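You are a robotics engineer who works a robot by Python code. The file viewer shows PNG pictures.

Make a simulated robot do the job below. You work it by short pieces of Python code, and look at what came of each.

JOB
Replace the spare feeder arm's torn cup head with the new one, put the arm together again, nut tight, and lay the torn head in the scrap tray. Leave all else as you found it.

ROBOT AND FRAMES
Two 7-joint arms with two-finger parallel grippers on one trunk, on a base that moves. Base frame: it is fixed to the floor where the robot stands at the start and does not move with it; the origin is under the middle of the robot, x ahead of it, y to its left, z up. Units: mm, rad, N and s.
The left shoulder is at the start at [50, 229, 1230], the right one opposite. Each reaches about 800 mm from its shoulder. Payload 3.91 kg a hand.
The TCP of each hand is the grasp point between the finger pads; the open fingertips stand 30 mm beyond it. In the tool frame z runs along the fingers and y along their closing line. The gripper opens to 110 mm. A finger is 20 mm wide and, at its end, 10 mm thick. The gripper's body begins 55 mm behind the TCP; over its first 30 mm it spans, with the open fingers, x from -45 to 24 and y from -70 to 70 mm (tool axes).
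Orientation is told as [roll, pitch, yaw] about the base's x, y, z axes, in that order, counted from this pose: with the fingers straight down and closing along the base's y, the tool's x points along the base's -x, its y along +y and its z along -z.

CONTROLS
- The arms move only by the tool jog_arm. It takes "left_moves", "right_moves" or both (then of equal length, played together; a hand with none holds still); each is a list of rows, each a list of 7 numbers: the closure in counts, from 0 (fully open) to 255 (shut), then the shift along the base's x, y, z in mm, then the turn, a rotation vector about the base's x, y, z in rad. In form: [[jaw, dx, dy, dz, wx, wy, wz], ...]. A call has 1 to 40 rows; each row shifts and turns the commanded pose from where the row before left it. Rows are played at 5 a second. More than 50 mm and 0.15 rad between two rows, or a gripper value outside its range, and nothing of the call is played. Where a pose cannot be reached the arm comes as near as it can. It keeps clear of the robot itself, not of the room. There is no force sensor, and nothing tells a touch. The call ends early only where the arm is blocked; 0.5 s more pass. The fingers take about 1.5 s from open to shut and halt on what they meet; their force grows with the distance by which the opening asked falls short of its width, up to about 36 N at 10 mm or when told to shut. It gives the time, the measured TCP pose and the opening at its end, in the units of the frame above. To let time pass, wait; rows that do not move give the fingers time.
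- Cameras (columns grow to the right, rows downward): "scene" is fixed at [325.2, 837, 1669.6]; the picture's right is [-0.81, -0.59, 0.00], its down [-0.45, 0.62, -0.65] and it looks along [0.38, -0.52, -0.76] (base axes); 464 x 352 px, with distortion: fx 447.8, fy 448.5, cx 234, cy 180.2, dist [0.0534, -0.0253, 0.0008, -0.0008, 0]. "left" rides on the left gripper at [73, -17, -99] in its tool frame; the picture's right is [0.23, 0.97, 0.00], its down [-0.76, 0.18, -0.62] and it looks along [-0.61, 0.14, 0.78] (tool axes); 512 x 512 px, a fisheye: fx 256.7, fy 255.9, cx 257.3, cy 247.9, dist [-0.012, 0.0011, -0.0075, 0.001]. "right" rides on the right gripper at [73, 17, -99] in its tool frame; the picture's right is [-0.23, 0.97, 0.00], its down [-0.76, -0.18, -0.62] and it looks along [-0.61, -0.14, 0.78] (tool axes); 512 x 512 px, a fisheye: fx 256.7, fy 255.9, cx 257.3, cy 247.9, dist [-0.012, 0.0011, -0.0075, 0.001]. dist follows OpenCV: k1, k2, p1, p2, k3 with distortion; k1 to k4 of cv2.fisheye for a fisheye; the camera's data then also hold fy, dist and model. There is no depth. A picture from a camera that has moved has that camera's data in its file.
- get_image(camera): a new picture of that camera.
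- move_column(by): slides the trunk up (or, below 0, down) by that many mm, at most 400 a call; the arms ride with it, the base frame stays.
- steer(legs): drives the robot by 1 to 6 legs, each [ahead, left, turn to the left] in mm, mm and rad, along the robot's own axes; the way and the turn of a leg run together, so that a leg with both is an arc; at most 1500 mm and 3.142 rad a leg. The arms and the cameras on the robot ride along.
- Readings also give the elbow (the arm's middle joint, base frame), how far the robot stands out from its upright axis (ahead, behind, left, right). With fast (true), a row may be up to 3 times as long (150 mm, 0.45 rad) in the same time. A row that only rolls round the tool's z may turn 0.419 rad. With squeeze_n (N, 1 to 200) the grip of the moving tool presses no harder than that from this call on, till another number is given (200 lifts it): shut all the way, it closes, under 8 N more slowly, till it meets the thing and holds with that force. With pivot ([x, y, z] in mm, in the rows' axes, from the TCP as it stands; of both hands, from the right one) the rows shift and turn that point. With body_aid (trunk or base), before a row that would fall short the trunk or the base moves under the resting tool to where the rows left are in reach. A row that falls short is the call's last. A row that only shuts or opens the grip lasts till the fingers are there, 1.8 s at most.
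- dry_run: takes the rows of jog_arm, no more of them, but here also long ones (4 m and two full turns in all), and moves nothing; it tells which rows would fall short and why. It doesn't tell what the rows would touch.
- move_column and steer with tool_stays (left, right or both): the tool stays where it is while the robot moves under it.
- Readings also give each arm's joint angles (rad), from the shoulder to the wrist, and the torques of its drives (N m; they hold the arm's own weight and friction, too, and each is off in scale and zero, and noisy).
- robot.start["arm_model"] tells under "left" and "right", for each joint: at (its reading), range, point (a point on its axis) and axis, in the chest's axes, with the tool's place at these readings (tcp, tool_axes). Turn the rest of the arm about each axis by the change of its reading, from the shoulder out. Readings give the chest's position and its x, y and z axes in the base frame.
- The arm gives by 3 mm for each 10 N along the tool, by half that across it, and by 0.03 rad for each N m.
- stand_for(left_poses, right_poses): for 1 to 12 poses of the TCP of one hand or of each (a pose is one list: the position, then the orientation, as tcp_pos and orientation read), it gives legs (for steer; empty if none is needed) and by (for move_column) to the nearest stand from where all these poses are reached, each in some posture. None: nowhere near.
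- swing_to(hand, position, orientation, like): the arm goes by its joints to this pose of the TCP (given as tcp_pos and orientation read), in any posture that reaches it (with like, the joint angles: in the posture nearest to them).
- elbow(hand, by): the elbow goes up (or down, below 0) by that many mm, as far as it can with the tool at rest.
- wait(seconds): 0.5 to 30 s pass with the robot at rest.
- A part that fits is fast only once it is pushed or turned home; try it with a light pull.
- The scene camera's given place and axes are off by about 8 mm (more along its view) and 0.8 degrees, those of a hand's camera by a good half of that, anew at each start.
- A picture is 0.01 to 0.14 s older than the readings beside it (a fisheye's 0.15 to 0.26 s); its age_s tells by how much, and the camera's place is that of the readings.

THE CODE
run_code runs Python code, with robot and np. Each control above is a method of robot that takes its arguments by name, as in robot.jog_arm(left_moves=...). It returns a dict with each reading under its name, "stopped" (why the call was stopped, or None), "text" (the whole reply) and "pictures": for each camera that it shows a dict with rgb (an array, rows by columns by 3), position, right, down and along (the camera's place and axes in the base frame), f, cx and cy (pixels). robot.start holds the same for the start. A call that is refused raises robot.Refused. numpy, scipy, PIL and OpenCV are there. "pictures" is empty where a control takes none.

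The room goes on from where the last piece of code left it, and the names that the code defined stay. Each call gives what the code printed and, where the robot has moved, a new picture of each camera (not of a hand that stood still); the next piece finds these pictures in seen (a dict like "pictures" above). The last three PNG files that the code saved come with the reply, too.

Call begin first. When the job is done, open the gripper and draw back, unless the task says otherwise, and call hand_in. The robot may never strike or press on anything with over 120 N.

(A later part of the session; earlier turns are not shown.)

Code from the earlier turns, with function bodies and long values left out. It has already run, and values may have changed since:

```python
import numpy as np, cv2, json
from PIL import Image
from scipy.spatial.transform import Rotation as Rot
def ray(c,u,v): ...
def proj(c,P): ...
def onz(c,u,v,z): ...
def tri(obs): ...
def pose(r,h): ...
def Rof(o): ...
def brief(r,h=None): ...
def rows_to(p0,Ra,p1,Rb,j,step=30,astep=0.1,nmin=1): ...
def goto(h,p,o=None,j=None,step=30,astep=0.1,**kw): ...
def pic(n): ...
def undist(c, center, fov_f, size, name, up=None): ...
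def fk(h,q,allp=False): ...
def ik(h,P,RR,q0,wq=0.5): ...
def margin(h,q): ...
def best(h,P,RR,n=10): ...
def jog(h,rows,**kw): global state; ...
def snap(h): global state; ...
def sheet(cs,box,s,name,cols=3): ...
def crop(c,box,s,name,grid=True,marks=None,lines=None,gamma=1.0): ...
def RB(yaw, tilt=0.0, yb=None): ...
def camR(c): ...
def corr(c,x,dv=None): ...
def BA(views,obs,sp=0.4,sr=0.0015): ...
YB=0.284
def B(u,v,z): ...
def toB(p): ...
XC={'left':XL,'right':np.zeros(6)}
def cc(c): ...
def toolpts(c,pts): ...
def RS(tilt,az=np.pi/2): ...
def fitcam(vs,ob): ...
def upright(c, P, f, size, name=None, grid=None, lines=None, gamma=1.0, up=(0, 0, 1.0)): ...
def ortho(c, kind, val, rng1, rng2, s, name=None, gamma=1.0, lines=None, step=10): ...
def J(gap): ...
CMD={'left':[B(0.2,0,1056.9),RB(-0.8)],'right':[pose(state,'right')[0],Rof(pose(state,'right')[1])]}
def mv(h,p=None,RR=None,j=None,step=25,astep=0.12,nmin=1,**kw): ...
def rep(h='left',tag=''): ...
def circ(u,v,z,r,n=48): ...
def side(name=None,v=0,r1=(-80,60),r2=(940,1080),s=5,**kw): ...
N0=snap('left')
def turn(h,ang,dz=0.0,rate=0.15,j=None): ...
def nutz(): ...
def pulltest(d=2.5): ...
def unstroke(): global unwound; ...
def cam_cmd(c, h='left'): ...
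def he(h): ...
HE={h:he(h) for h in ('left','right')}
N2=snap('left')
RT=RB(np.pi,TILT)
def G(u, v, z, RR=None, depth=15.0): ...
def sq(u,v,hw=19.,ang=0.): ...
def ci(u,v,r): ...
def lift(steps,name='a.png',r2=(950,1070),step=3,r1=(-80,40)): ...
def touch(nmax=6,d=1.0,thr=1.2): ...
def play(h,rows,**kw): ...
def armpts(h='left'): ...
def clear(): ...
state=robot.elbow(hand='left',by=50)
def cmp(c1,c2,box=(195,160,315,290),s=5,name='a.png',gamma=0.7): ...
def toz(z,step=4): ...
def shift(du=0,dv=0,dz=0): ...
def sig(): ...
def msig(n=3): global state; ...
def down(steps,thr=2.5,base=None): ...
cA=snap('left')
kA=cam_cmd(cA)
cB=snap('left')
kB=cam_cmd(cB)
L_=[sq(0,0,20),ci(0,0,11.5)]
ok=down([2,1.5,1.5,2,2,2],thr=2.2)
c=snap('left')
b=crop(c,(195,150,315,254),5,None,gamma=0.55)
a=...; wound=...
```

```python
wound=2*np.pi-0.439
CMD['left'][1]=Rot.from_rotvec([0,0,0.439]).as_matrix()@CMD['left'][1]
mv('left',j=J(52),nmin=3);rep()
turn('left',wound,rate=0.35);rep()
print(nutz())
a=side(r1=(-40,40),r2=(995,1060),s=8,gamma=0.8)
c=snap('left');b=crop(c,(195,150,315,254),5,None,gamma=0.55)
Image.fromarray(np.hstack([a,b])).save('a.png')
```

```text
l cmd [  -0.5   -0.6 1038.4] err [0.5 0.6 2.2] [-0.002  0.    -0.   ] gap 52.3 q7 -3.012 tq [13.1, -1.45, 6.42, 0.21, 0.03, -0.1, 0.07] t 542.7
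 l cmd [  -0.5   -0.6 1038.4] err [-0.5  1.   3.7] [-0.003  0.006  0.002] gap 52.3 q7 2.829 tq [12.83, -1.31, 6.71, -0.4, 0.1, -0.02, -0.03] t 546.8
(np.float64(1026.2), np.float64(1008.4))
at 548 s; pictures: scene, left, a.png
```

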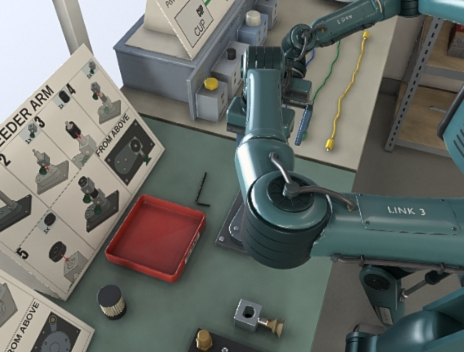

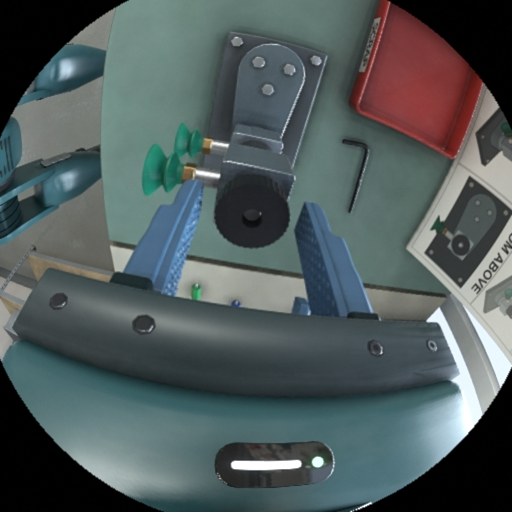

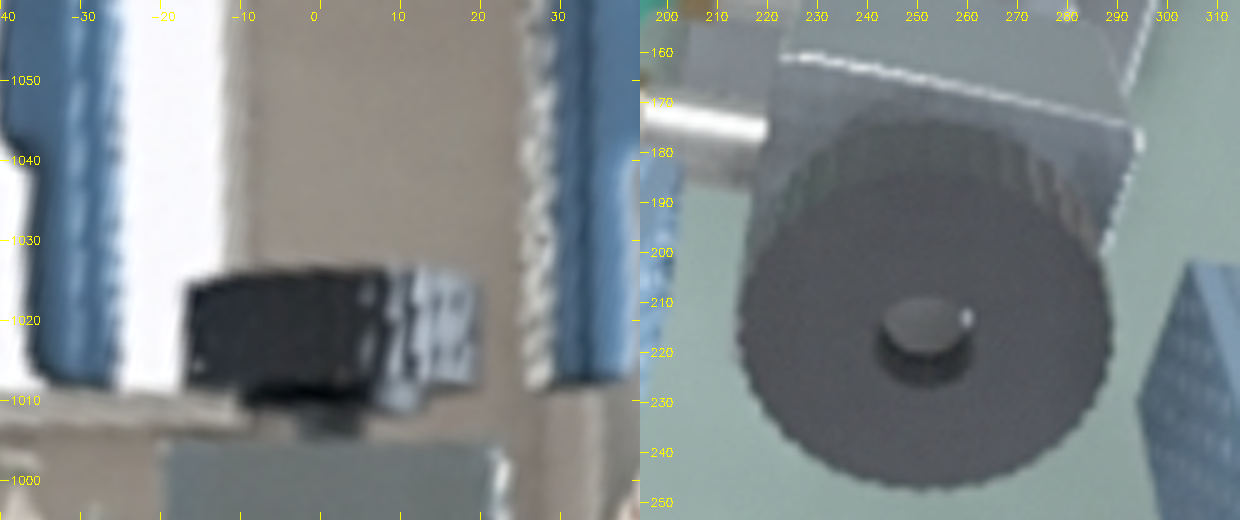

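```python
CMD['left'][0]=CMD['left'][0]+B(0,0.5,2.6)-B(0,0,0)
def t7(): return state['left_joint torques'][6]
def yawerr(): return Rot.from_matrix(Rof(pose(state,'left')[1])@CMD['left'][1].T).as_rotvec()[2]
def stroke(parts,lim=-0.25):
    global wound
    mv('left',j=255);tot=0;hit=False
    for a in parts:
        turn('left',-a,dz=-a*0.24,rate=0.15);wound+=a;tot+=a
        print('  wound %.2f t7 %.2f yawerr %.3f gap %.1f'%(wound,t7(),yawerr(),state['left_finger_gap']))
        if t7()<lim: hit=True;break
    rep();return tot,hit
def rewind(tot):
    mv('left',j=J(52),nmin=3);turn('left',tot,rate=0.35);rep();print('nut',nutz())
for i in range(2):
    tot,hit=stroke([1.35]*4);rewind(tot)
    if hit: break
a=side(r1=(-40,40),r2=(995,1060),s=8,gamma=0.8)
c=snap('left');b=crop(c,(195,150,315,254),5,None,gamma=0.55)
Image.fromarray(np.hstack([a,b])).save('a.png')
```

```text
wound 7.19 t7 -0.01 yawerr 0.003 gap 36.5
  wound 8.54 t7 0.00 yawerr 0.003 gap 36.4
  wound 9.89 t7 0.01 yawerr 0.007 gap 36.6
  wound 11.24 t7 0.01 yawerr 0.008 gap 36.6
 l cmd [  -0.5   -0.1 1039.7] err [-0.5 -0.2  0.4] [-0.003 -0.002  0.008] gap 36.6 q7 -2.56 tq [13.12, -2.79, 6.91, 0.19, 0.05, -0.68, 0.01] t 558.7
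 l cmd [  -0.5   -0.1 1039.7] err [-0.5 -0.9  1.9] [-0.002 -0.002  0.012] gap 52.3 q7 2.845 tq [12.98, -0.87, 6.3, 0.46, -0.05, -0.21, -0.02] t 563.4
nut (np.float64(1024.9), np.float64(1007.5))
  wound 12.59 t7 -0.03 yawerr 0.008 gap 37.2
  wound 13.94 t7 0.06 yawerr 0.003 gap 37.2
  wound 15.29 t7 0.01 yawerr 0.012 gap 37.2
  wound 16.64 t7 0.18 yawerr 0.009 gap 37.2
 l cmd [  -0.5   -0.1 1038.4] err [0.6 0.2 1.3] [ 0.    -0.004  0.009] gap 37.2 q7 -2.555 tq [15.13, -1.12, 8.27, 1.13, 0.39, -0.05, 0.18] t 574.5
 l cmd [  -0.5   -0.1 1038.4] err [-0.3 -0.6  2. ] [-0.004 -0.     0.017] gap 52.2 q7 2.852 tq [12.97, -0.88, 6.82, 0.01, 0.07, -0.13, 0.02] t 579.8
nut (np.float64(1023.5), np.float64(1006.0))
at 581 s; pictures: scene, a.png
```

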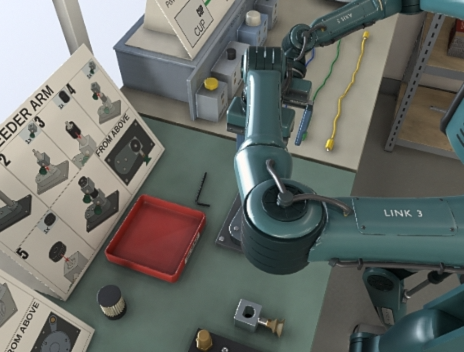

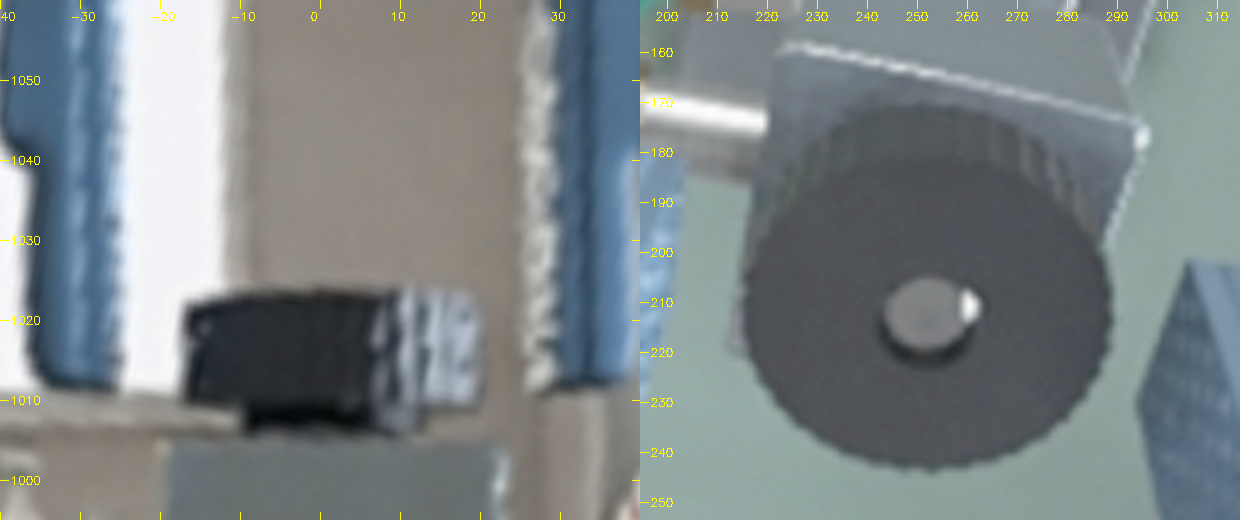

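```python
CMD['left'][0]=CMD['left'][0]+B(0,-0.6,2.2)-B(0,0,0)
CMD['left'][1]=Rot.from_rotvec([0,0,0.014]).as_matrix()@CMD['left'][1]
mv('left',B(0,0.4,1037.8),RB(1.5*np.pi));rep()
a=side(r1=(-40,40),r2=(995,1060),s=8,gamma=0.8)
c=snap('left');b=crop(c,(195,150,315,254),5,None,gamma=0.55)
Image.fromarray(np.hstack([a,b])).save('a.png')
cmp(N0,c,s=4,box=(195,140,315,260),gamma=0.6,name='b.png')
```

```text
l cmd [  -0.     0.4 1037.8] err [ 0.9  0.  -0.8] [-0.006 -0.002 -0.006] gap 52.2 q7 2.826 tq [13.09, -1.83, 6.37, 0.35, -0.06, -0.2, 0.11] t 581.9
at 583 s; pictures: scene, left, a.png, b.png
```

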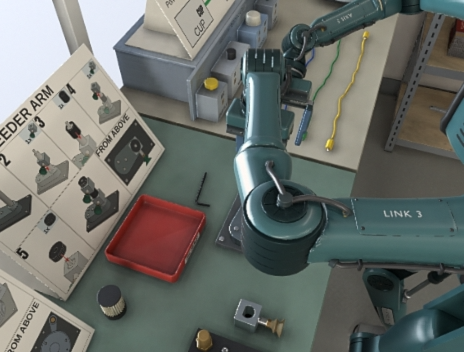

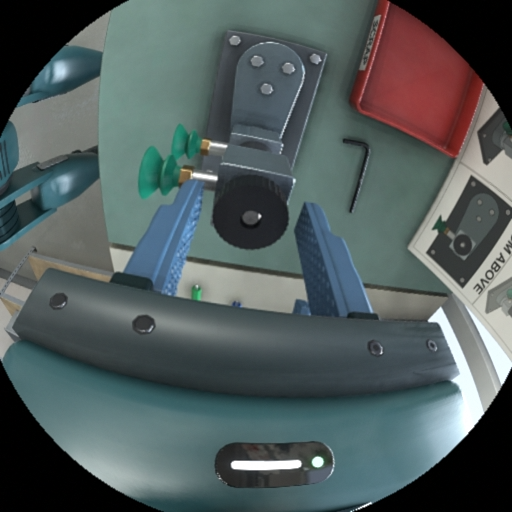

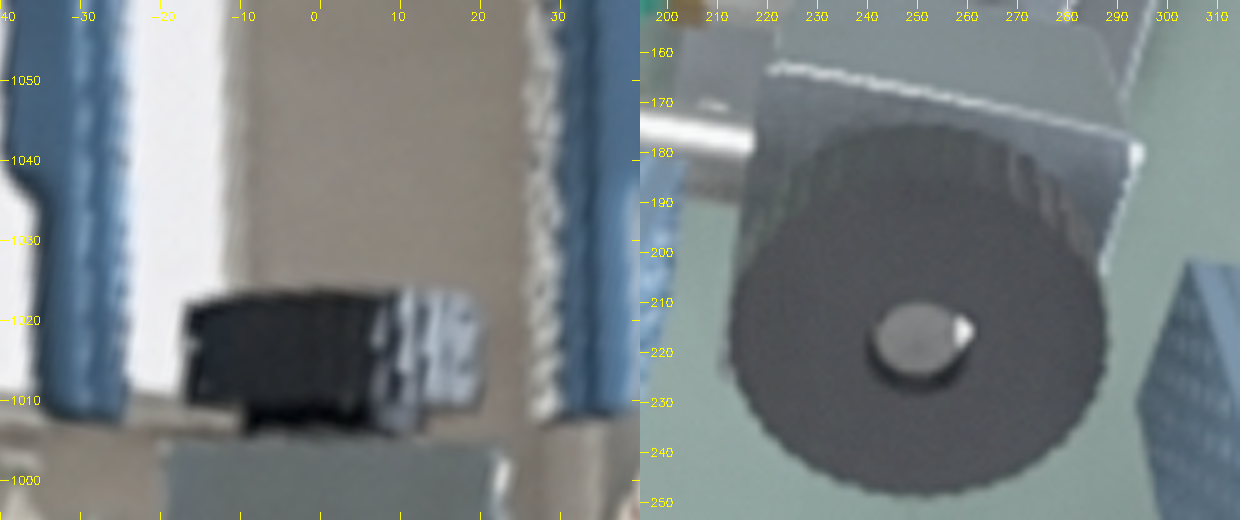

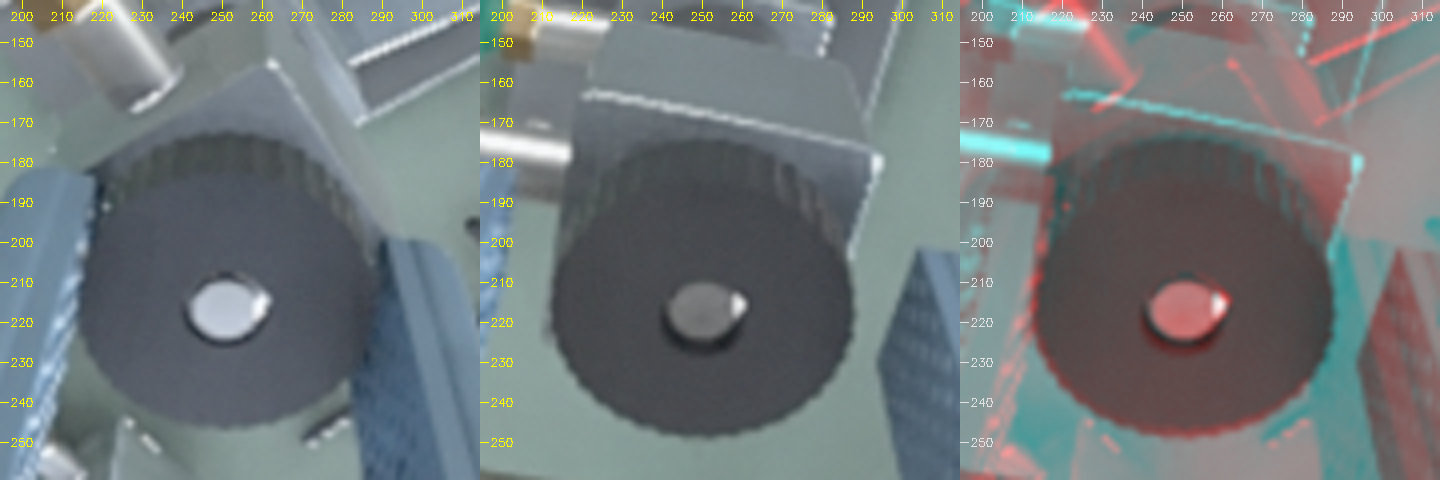

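```python
shift(-0.2,0,1.0)
tot,hit=stroke([0.9,0.9,0.9]+[0.45]*6)
print(hit,tot)
if not hit:
    rewind(tot)
a=side(r1=(-40,40),r2=(995,1060),s=8,gamma=0.8)
c=snap('left');b=crop(c,(195,150,315,254),5,None,gamma=0.55)
Image.fromarray(np.hstack([a,b])).save('a.png')
```

```text
wound 17.54 t7 -0.02 yawerr -0.007 gap 37.0
  wound 18.44 t7 -0.03 yawerr -0.006 gap 37.0
  wound 19.34 t7 -0.06 yawerr -0.001 gap 37.0
  wound 19.79 t7 -0.03 yawerr -0.003 gap 37.0
  wound 20.24 t7 -0.02 yawerr -0.002 gap 37.0
  wound 20.69 t7 0.02 yawerr 0.001 gap 37.0
  wound 21.14 t7 -0.03 yawerr 0.001 gap 37.0
  wound 21.59 t7 0.00 yawerr -0.006 gap 37.0
  wound 22.04 t7 0.04 yawerr -0.002 gap 37.0
 l cmd [  -0.2    0.4 1037.5] err [-0.2 -0.3 -1.9] [-0.001 -0.002 -0.002] gap 37.0 q7 -2.567 tq [16.81, -0.91, 9.57, -0.07, -0.37, -0.09, 0.04] t 594.9
False 5.400000000000001
 l cmd [  -0.2    0.4 1037.5] err [-0.3  0.3  1.6] [-0.005 -0.002  0.005] gap 51.7 q7 2.836 tq [13.13, -1.65, 6.62, -0.09, 0.01, -0.19, 0.06] t 599.5
nut (np.float64(1022.1), np.float64(1005.5))
at 601 s; pictures: scene, a.png
```

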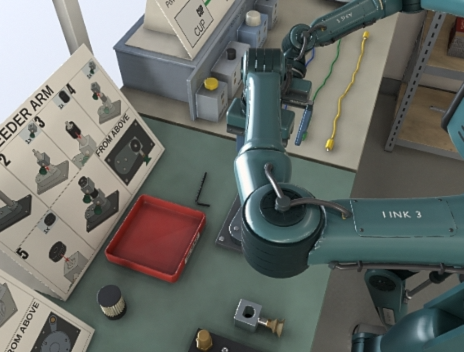

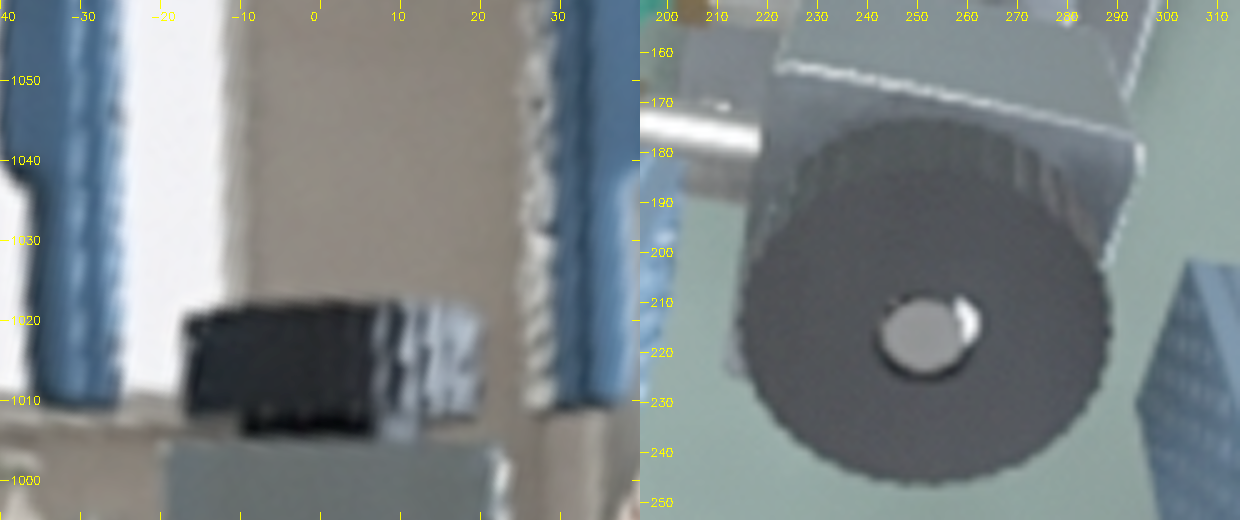

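```python
shift(0.3,0,-1.0)
tot,hit=stroke([0.3]*17,lim=-0.2)
print(hit,tot)
a=side(r1=(-40,40),r2=(995,1060),s=8,gamma=0.8)
c=snap('left');b=crop(c,(195,150,315,254),5,None,gamma=0.55)
Image.fromarray(np.hstack([a,b])).save('a.png')
```

```text
wound 22.34 t7 -0.05 yawerr -0.004 gap 36.1
  wound 22.64 t7 0.01 yawerr -0.003 gap 36.1
  wound 22.94 t7 0.00 yawerr 0.004 gap 36.1
  wound 23.24 t7 0.07 yawerr 0.004 gap 36.1
  wound 23.54 t7 0.00 yawerr -0.002 gap 36.1
  wound 23.84 t7 -0.01 yawerr -0.001 gap 36.1
  wound 24.14 t7 -0.02 yawerr -0.003 gap 36.1
  wound 24.44 t7 -0.02 yawerr -0.000 gap 36.1
  wound 24.74 t7 0.13 yawerr -0.003 gap 36.1
  wound 25.04 t7 0.22 yawerr 0.002 gap 36.1
  wound 25.34 t7 -0.20 yawerr 0.011 gap 36.1
  wound 25.64 t7 -0.19 yawerr 0.004 gap 36.1
  wound 25.94 t7 -0.31 yawerr 0.011 gap 36.1
 l cmd [   0.1    0.4 1035.6] err [-1.8  0.2  1.1] [ 0.006 -0.004  0.011] gap 36.1 q7 -1.052 tq [17.21, -0.66, 9.61, 0.22, -0.33, -0.01, -0.31] t 612.6
True 3.899999999999999
at 614 s; pictures: scene, left, a.png
```

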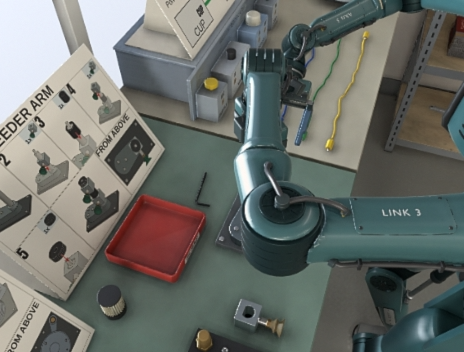

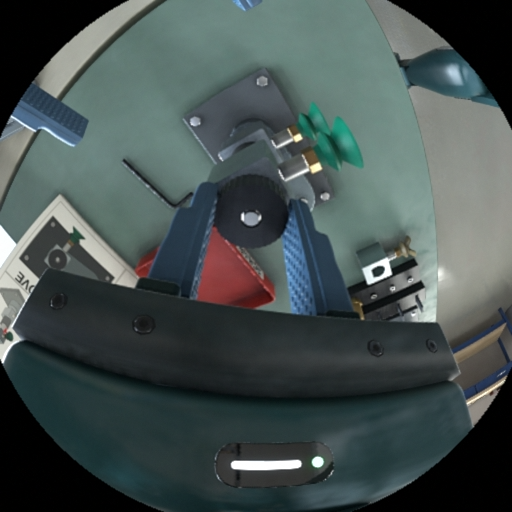

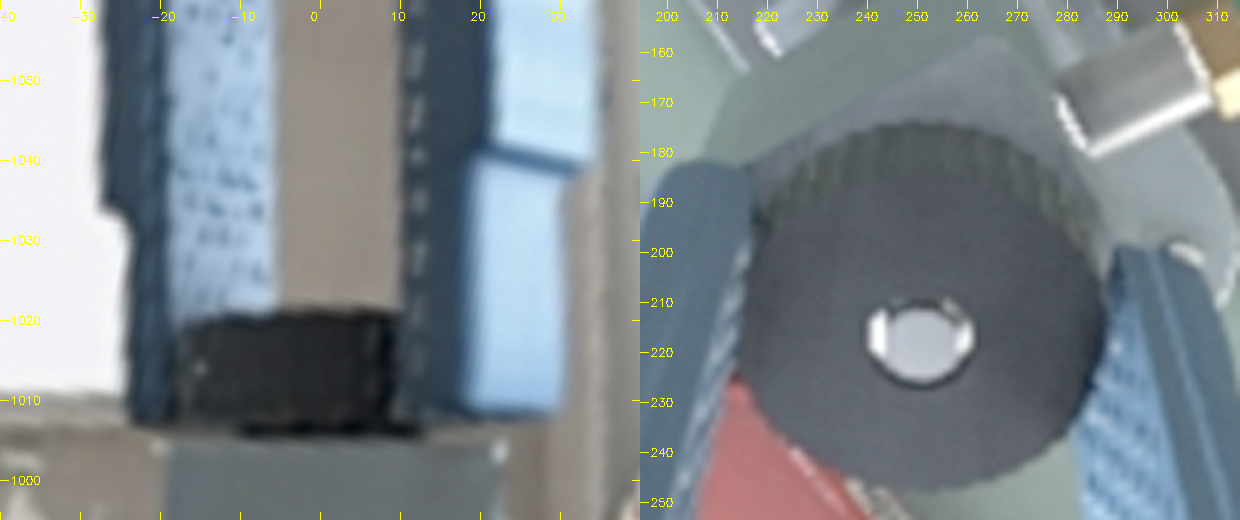

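```python
shift(0,0,-1.8);rep()
def knurl(c):
    # brightness along the visible knurl band, by angle round the nut, in the tool frame
    k=cc(c);R_t=Rof(c['ori']);M,off=HE['left']
    k=dict(c);Mc=M.T;k['right'],k['down'],k['along']=Mc.T;k['position']=-Mc@off;k['tcp']=np.zeros(3);k=corr(k,XC['left'])
    ang=np.linspace(-0.9,0.9,181);zs=np.linspace(19,27,9)
    P=np.array([[18.2*np.cos(a),0.7+18.2*np.sin(a),z] for z in zs for a in ang])
    uv=proj(k,P).reshape(len(zs),len(ang),2).astype(np.float32)
    return cv2.remap(cv2.cvtColor(c['rgb'],cv2.COLOR_RGB2GRAY).astype(np.float32),uv[...,0],uv[...,1],cv2.INTER_CUBIC).mean(0)
KN=[];TT=[]
def tight(steps):
    global wound,state
    for a in steps:
        turn('left',-a,rate=0.05);wound+=a;ts=[t7()];c=snap('left');ts.append(t7())
        KN.append(c);TT.append(np.mean(ts))
        print('wound %.2f t7 %s yawerr %.3f gap %.1f j1 %.1f'%(wound,ts,yawerr(),state['left_finger_gap'],state['left_joint torques'][0]))
tight([0.07]*8)
def knplot(name='a.png'):
    rows=[]
    for c in KN:
        g=knurl(c);g=g-cv2.GaussianBlur(g[None],(0,0),10)[0];rows.append(np.clip(128+g*22,0,255))
    im=cv2.resize(np.array(rows).astype(np.uint8),None,fx=5,fy=30,interpolation=cv2.INTER_NEAREST);Image.fromarray(im).save(name)
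knplot()
```

```text
l cmd [   0.1    0.4 1033.8] err [-1.8  0.2  2.9] [ 0.005 -0.002  0.008] gap 36.1 q7 -1.058 tq [15.68, 0.67, 8.65, 0.28, -0.32, 0.14, -0.1] t 614.0
wound 26.01 t7 [-0.34, -0.19] yawerr 0.012 gap 36.1 j1 15.5
wound 26.08 t7 [-0.31, -0.26] yawerr 0.007 gap 36.1 j1 15.5
wound 26.15 t7 [-0.34, -0.27] yawerr 0.013 gap 36.1 j1 15.6
wound 26.22 t7 [-0.35, -0.34] yawerr 0.012 gap 36.1 j1 16.3
wound 26.29 t7 [-0.41, -0.24] yawerr 0.014 gap 36.1 j1 15.1
wound 26.36 t7 [-0.39, -0.34] yawerr 0.012 gap 36.1 j1 15.0
wound 26.43 t7 [-0.42, -0.33] yawerr 0.014 gap 36.1 j1 15.9
wound 26.50 t7 [-0.46, -0.32] yawerr 0.010 gap 36.1 j1 14.1
at 623 s; pictures: scene, left, a.png
```

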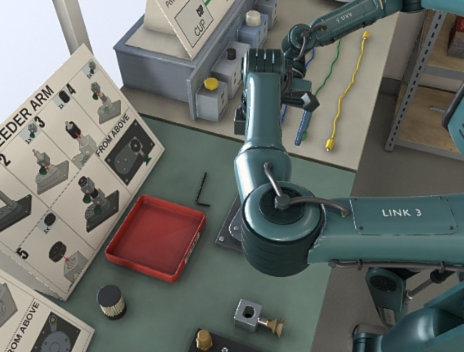

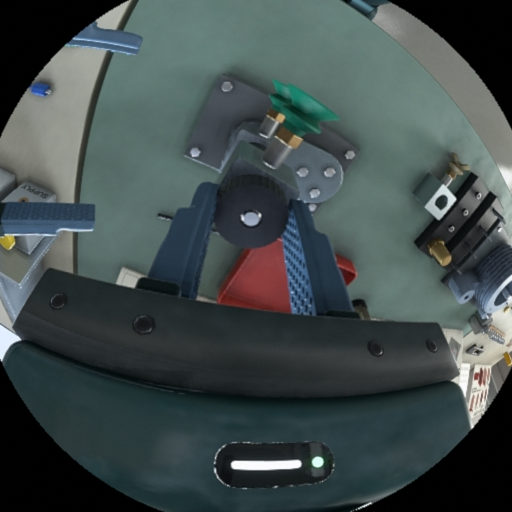

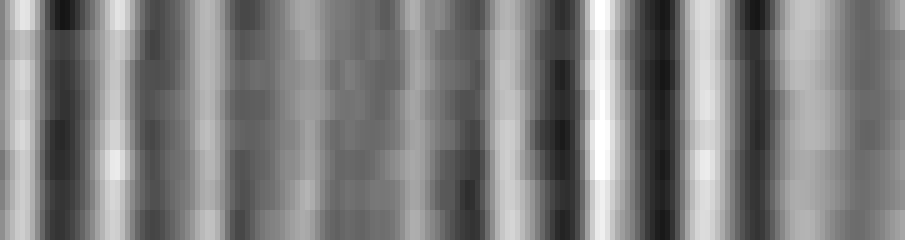

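```python
for i in range(12):
    tight([0.07])
    if TT[-1]<-1.1: break
knplot();rep()
```

```text
wound 26.57 t7 [-0.5, -0.44] yawerr 0.011 gap 36.1 j1 14.8
wound 26.64 t7 [-0.46, -0.34] yawerr 0.014 gap 36.1 j1 15.6
wound 26.71 t7 [-0.53, -0.36] yawerr 0.014 gap 36.1 j1 14.8
wound 26.78 t7 [-0.47, -0.35] yawerr 0.012 gap 36.1 j1 14.8
wound 26.85 t7 [-0.51, -0.41] yawerr 0.011 gap 36.1 j1 15.6
wound 26.92 t7 [-0.63, -0.44] yawerr 0.015 gap 36.1 j1 15.9
wound 26.99 t7 [-0.56, -0.48] yawerr 0.016 gap 36.1 j1 15.7
wound 27.06 t7 [-0.63, -0.52] yawerr 0.013 gap 36.1 j1 15.7
wound 27.13 t7 [-0.64, -0.56] yawerr 0.017 gap 36.1 j1 14.7
wound 27.20 t7 [-0.68, -0.57] yawerr 0.012 gap 36.1 j1 15.0
wound 27.27 t7 [-0.78, -0.59] yawerr 0.018 gap 36.1 j1 15.6
wound 27.34 t7 [-0.76, -0.61] yawerr 0.018 gap 36.1 j1 16.0
 l cmd [   0.1    0.4 1033.8] err [-1.8  0.3  2.8] [-0.005 -0.004  0.018] gap 36.1 q7 -2.449 tq [15.98, -0.45, 7.52, 0.36, -0.25, 0.5, -0.61] t 636.8
at 637 s; pictures: scene, left, a.png
```

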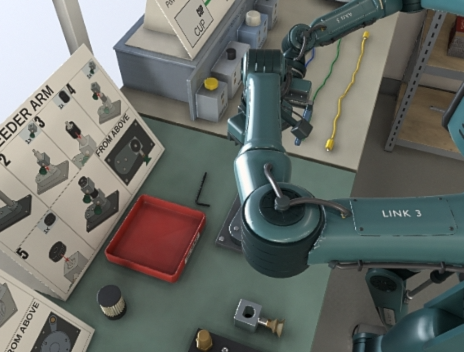

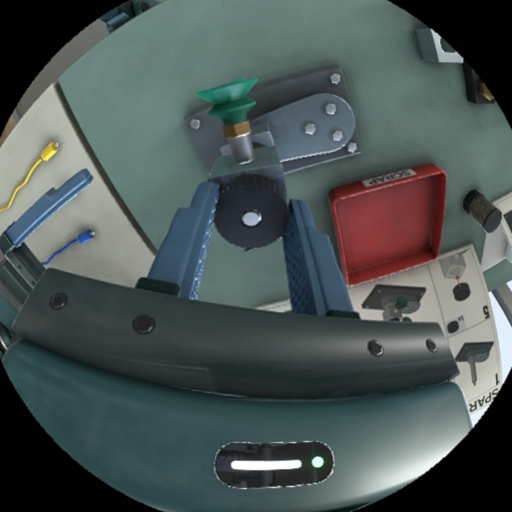

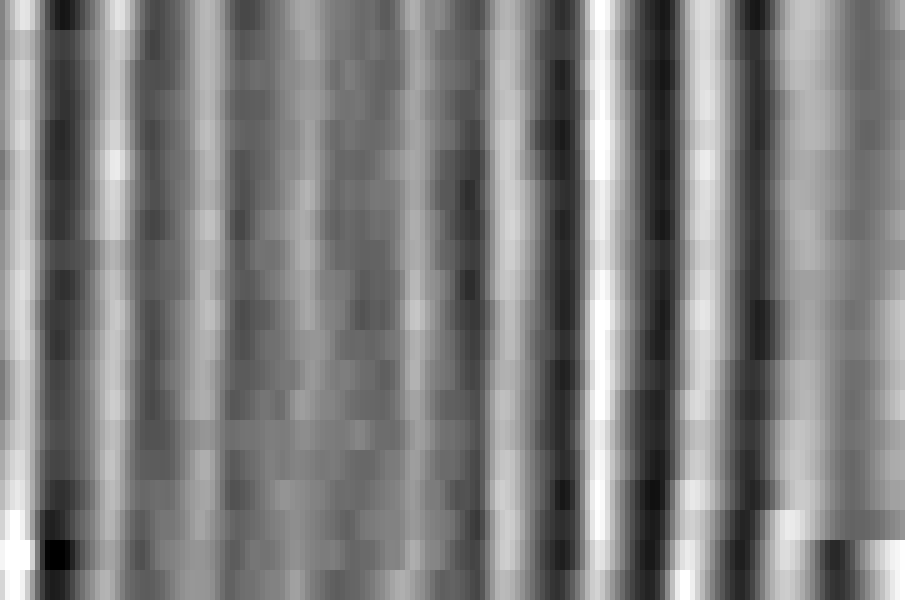

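```python
turn('left',0.02)
mv('left',j=J(52),nmin=3);rep()
turn('left',1.5*np.pi-(Rot.from_matrix(CMD['left'][1]@RB(0).T).as_rotvec()[2]),rate=0.35);rep();print(nutz())
a=side(r1=(-40,40),r2=(995,1060),s=8,gamma=0.8)
c=snap('left');b=crop(c,(195,150,315,254),5,None,gamma=0.55)
Image.fromarray(np.hstack([a,b])).save('a.png');NA=c
```

```text
l cmd [   0.1    0.4 1033.8] err [0.3 1.2 2.6] [-0.004 -0.002 -0.002] gap 52.2 q7 -2.452 tq [13.03, -1.83, 6.52, 0.49, 0.01, -0.25, 0.03] t 638.7
 l cmd [   0.1    0.4 1033.8] err [-1.2 -1.1  1.4] [-0.002 -0.005 -0.004] gap 52.2 q7 2.827 tq [13.2, -1.24, 6.33, 0.82, 0.09, -0.09, 0.11] t 642.5
(np.float64(1021.0), np.float64(1005.0))
at 644 s; pictures: scene, left, a.png
```

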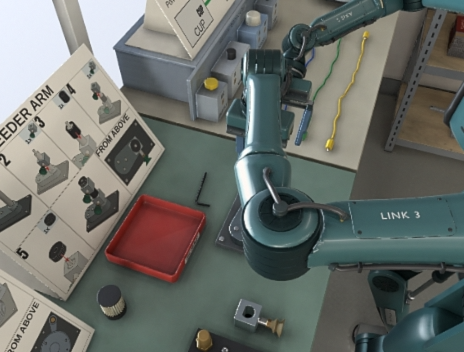

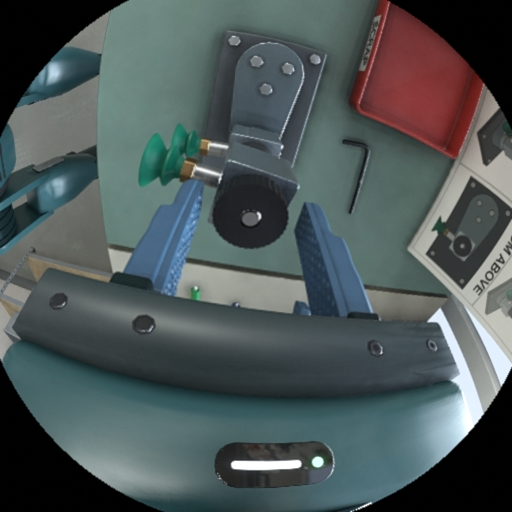

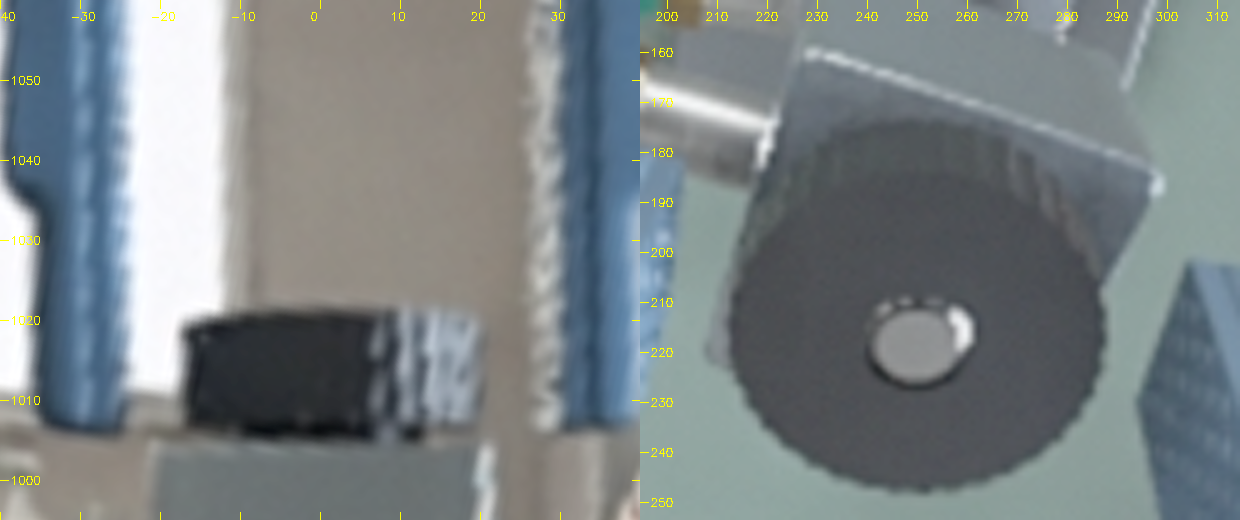

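```python
L_=[sq(0,0,20),[(0,0),(0,-70)]]
ims=[ortho(cc(k),'z',1003,(-40,40),(-50,35),5,lines=L_,gamma=0.7) for k in (KN[0],KN[5],KN[10],KN[15],KN[19],NA)]
Image.fromarray(np.vstack([np.hstack(ims[:3]),np.hstack(ims[3:])])).save('a.png')
toz(1075,step=10);turn('left',-np.pi/2,rate=0.3);mv('left',G(-15,-17,1070),RT);rep()
c=snap('left');k=cc(c)
Image.fromarray(np.hstack([ortho(k,'z',z,(-45,45),(-80,35),7,lines=[sq(0,0,20),[(0,0),(0,-70)]],gamma=0.8) for z in (1003,985)])).save('b.png')
```

```text
l cmd [ -22.5  -17.  1083. ] err [-0.7  0.3  2.2] [-0.003  0.005  0.   ] gap 52.2 q7 1.637 tq [10.98, -1.25, 6.39, -0.25, -0.33, -0.01, 0.09] t 648.4
at 649 s; pictures: scene, left, a.png, b.png
```

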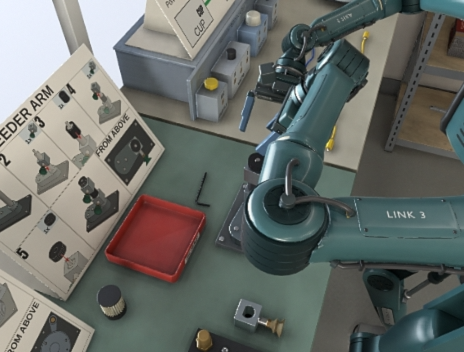

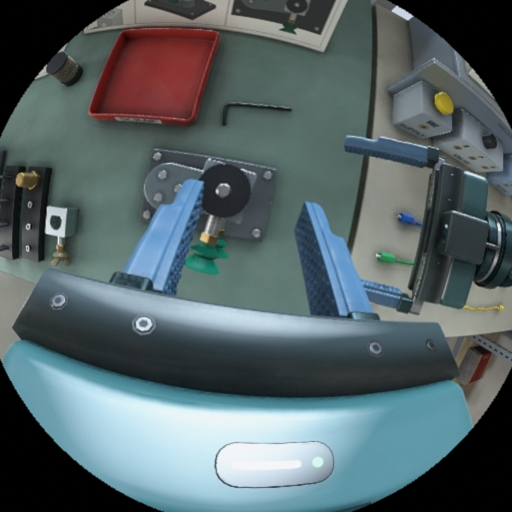

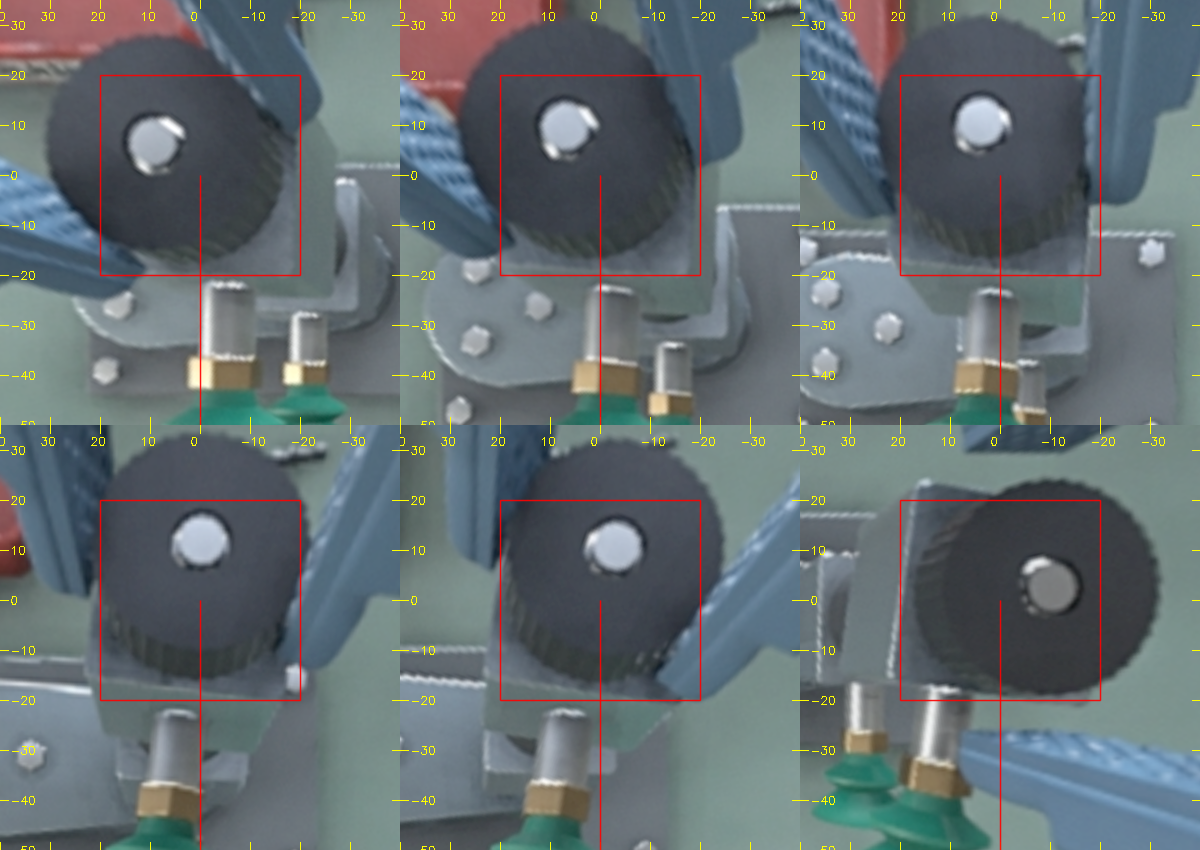

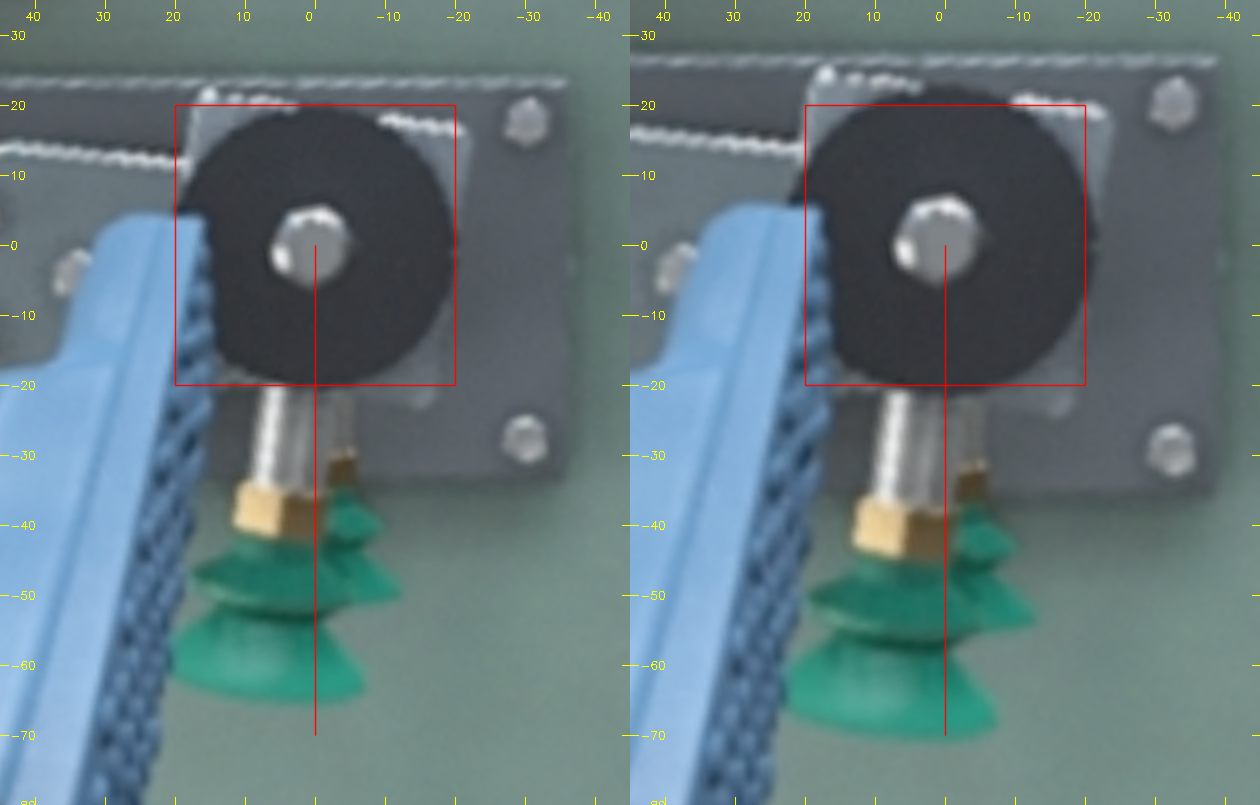

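```python
CMD['left'][0][2]+=1.6
mv('left',B(0,0.2,1075),RB(np.pi));turn('left',np.pi/2,rate=0.3);toz(1045,step=10);toz(1036.8,step=4);rep()
a=side(r1=(-40,40),r2=(995,1060),s=8,gamma=0.8)
c=snap('left');b=crop(c,(195,150,315,254),5,None,gamma=0.55)
Image.fromarray(np.hstack([a,b])).save('a.png')
cmp(N0,c,s=6,box=(210,170,290,250),gamma=0.6,name='b.png')
```

```text
l cmd [   0.     0.2 1036.8] err [-1.3  0.   1.7] [-0.007 -0.002 -0.003] gap 52.2 q7 2.827 tq [12.79, -1.24, 6.31, 0.36, -0.04, -0.25, 0.0] t 654.1
at 655 s; pictures: scene, left, a.png, b.png
```

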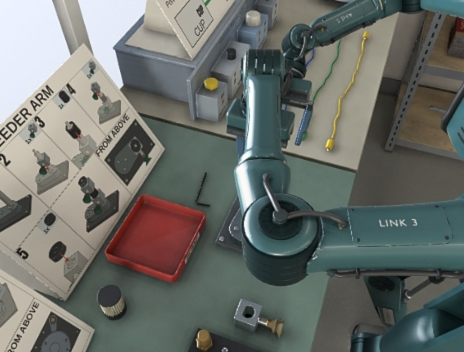

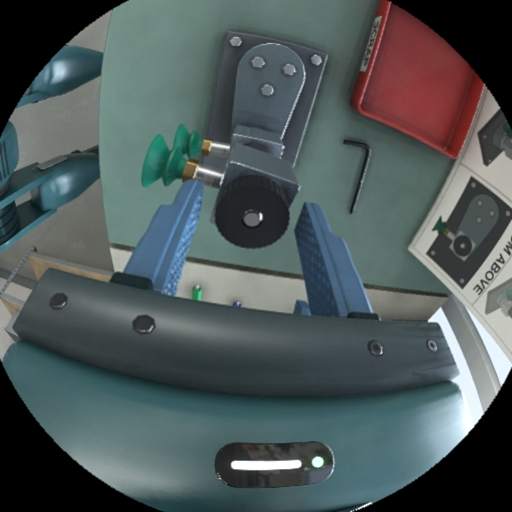

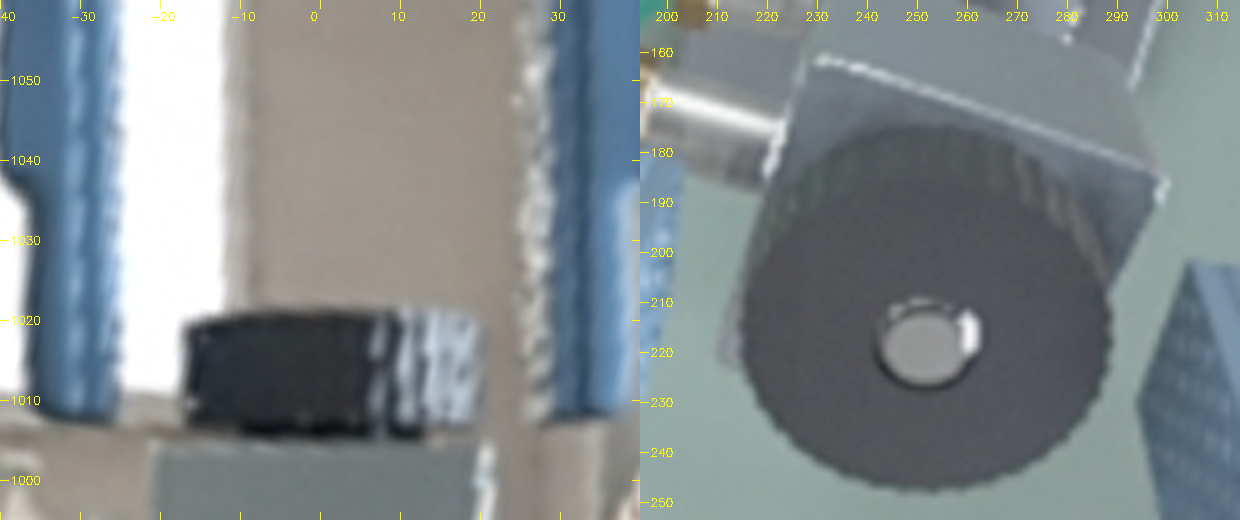

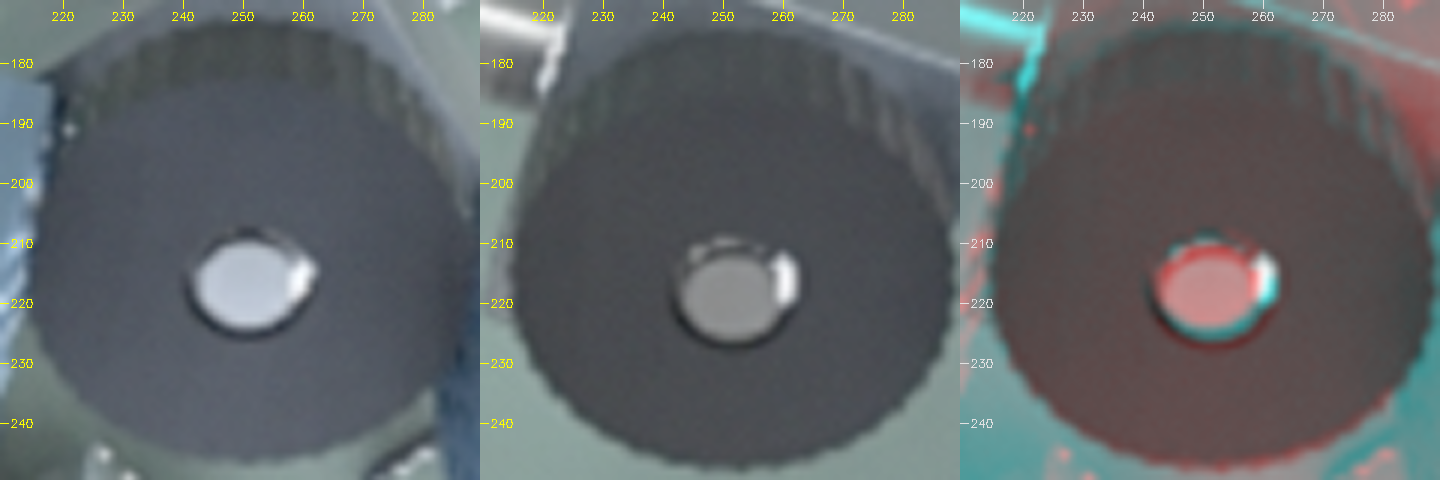

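```python
shift(0.5,0,0);mv('left',j=255);rep();KN=[];TT=[]
for i in range(10):
    tight([0.06])
    if TT[-1]<-0.88: break
knplot();rep()
```

```text
l cmd [   0.5    0.2 1036.8] err [0.6 0.3 1. ] [-0.008 -0.001 -0.002] gap 36.5 q7 2.827 tq [12.93, -1.48, 6.61, 1.19, 0.32, 0.05, 0.06] t 656.1
wound 27.40 t7 [-0.74, -0.57] yawerr 0.015 gap 36.5 j1 13.4
wound 27.46 t7 [-0.75, -0.63] yawerr 0.019 gap 36.5 j1 13.4
wound 27.52 t7 [-0.85, -0.71] yawerr 0.021 gap 36.5 j1 12.9
wound 27.58 t7 [-0.65, -0.6] yawerr 0.019 gap 36.5 j1 13.0
wound 27.64 t7 [-0.54, -0.41] yawerr 0.014 gap 37.0 j1 13.3
wound 27.70 t7 [-0.41, -0.29] yawerr 0.010 gap 36.8 j1 13.6
wound 27.76 t7 [-0.35, -0.27] yawerr 0.008 gap 37.3 j1 12.7
wound 27.82 t7 [-0.28, -0.29] yawerr 0.006 gap 36.9 j1 12.1
wound 27.88 t7 [-0.16, -0.13] yawerr 0.005 gap 37.0 j1 13.2
wound 27.94 t7 [-0.04, 0.05] yawerr 0.002 gap 36.3 j1 12.9
 l cmd [   0.5    0.2 1036.8] err [-0.3  0.6 -0.4] [-0.004  0.001  0.002] gap 36.3 q7 2.232 tq [12.9, -1.77, 6.34, 1.27, 0.51, -0.02, 0.05] t 668.1
at 668 s; pictures: scene, left, a.png
```

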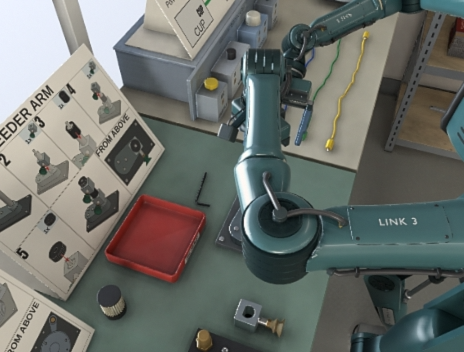

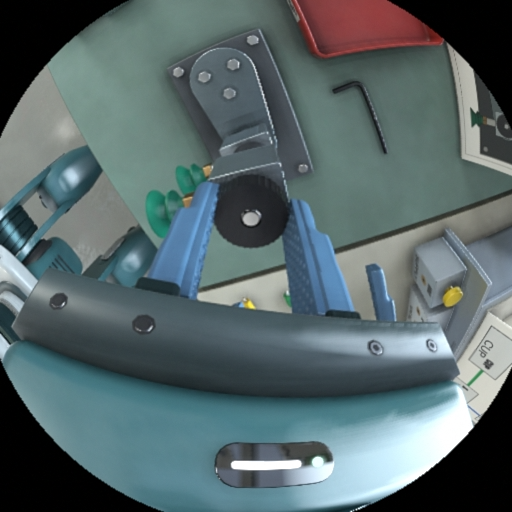

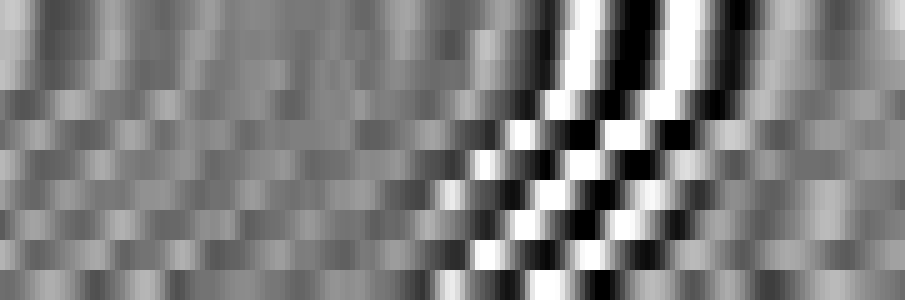

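```python
mv('left',j=J(60),nmin=3);toz(1075,step=10)
yaw_now=Rot.from_matrix(CMD['left'][1]@RB(np.pi).T).as_rotvec()[2];turn('left',-yaw_now,rate=0.3)
Rq=lambda d: RB(np.pi,0.52,YB+d)
mv('left',G(0,0,1060,Rq(-0.13)),Rq(-0.13));rep()
mv('left',G(0,0,990,Rq(-0.13)),step=10);rep()
Q0=snap('left');k=cam_cmd(Q0)
a=ortho(k,'z',1003,(-40,40),(-50,35),8,lines=[sq(0,0,20,-0.13)],gamma=0.7,step=5)
b=side(r1=(-80,40),r2=(950,1063.3),s=6,gamma=0.8)
Image.fromarray(np.hstack([a,b[:a.shape[0]]])).save('a.png')
```

```text
l cmd [  -7.4    1.  1073. ] err [-2.1 -0.9  2.1] [ 0.001  0.002 -0.003] gap 60.5 q7 1.438 tq [12.07, -1.39, 6.25, 0.45, -0.54, -0.13, 0.1] t 673.0
 l cmd [  -7.4    1.  1003. ] err [-0.7  0.   2.8] [ 0.004  0.004 -0.003] gap 60.5 q7 1.471 tq [12.27, -0.56, 6.3, 1.7, -0.37, -0.22, 0.03] t 674.9
at 676 s; pictures: scene, left, a.png
```

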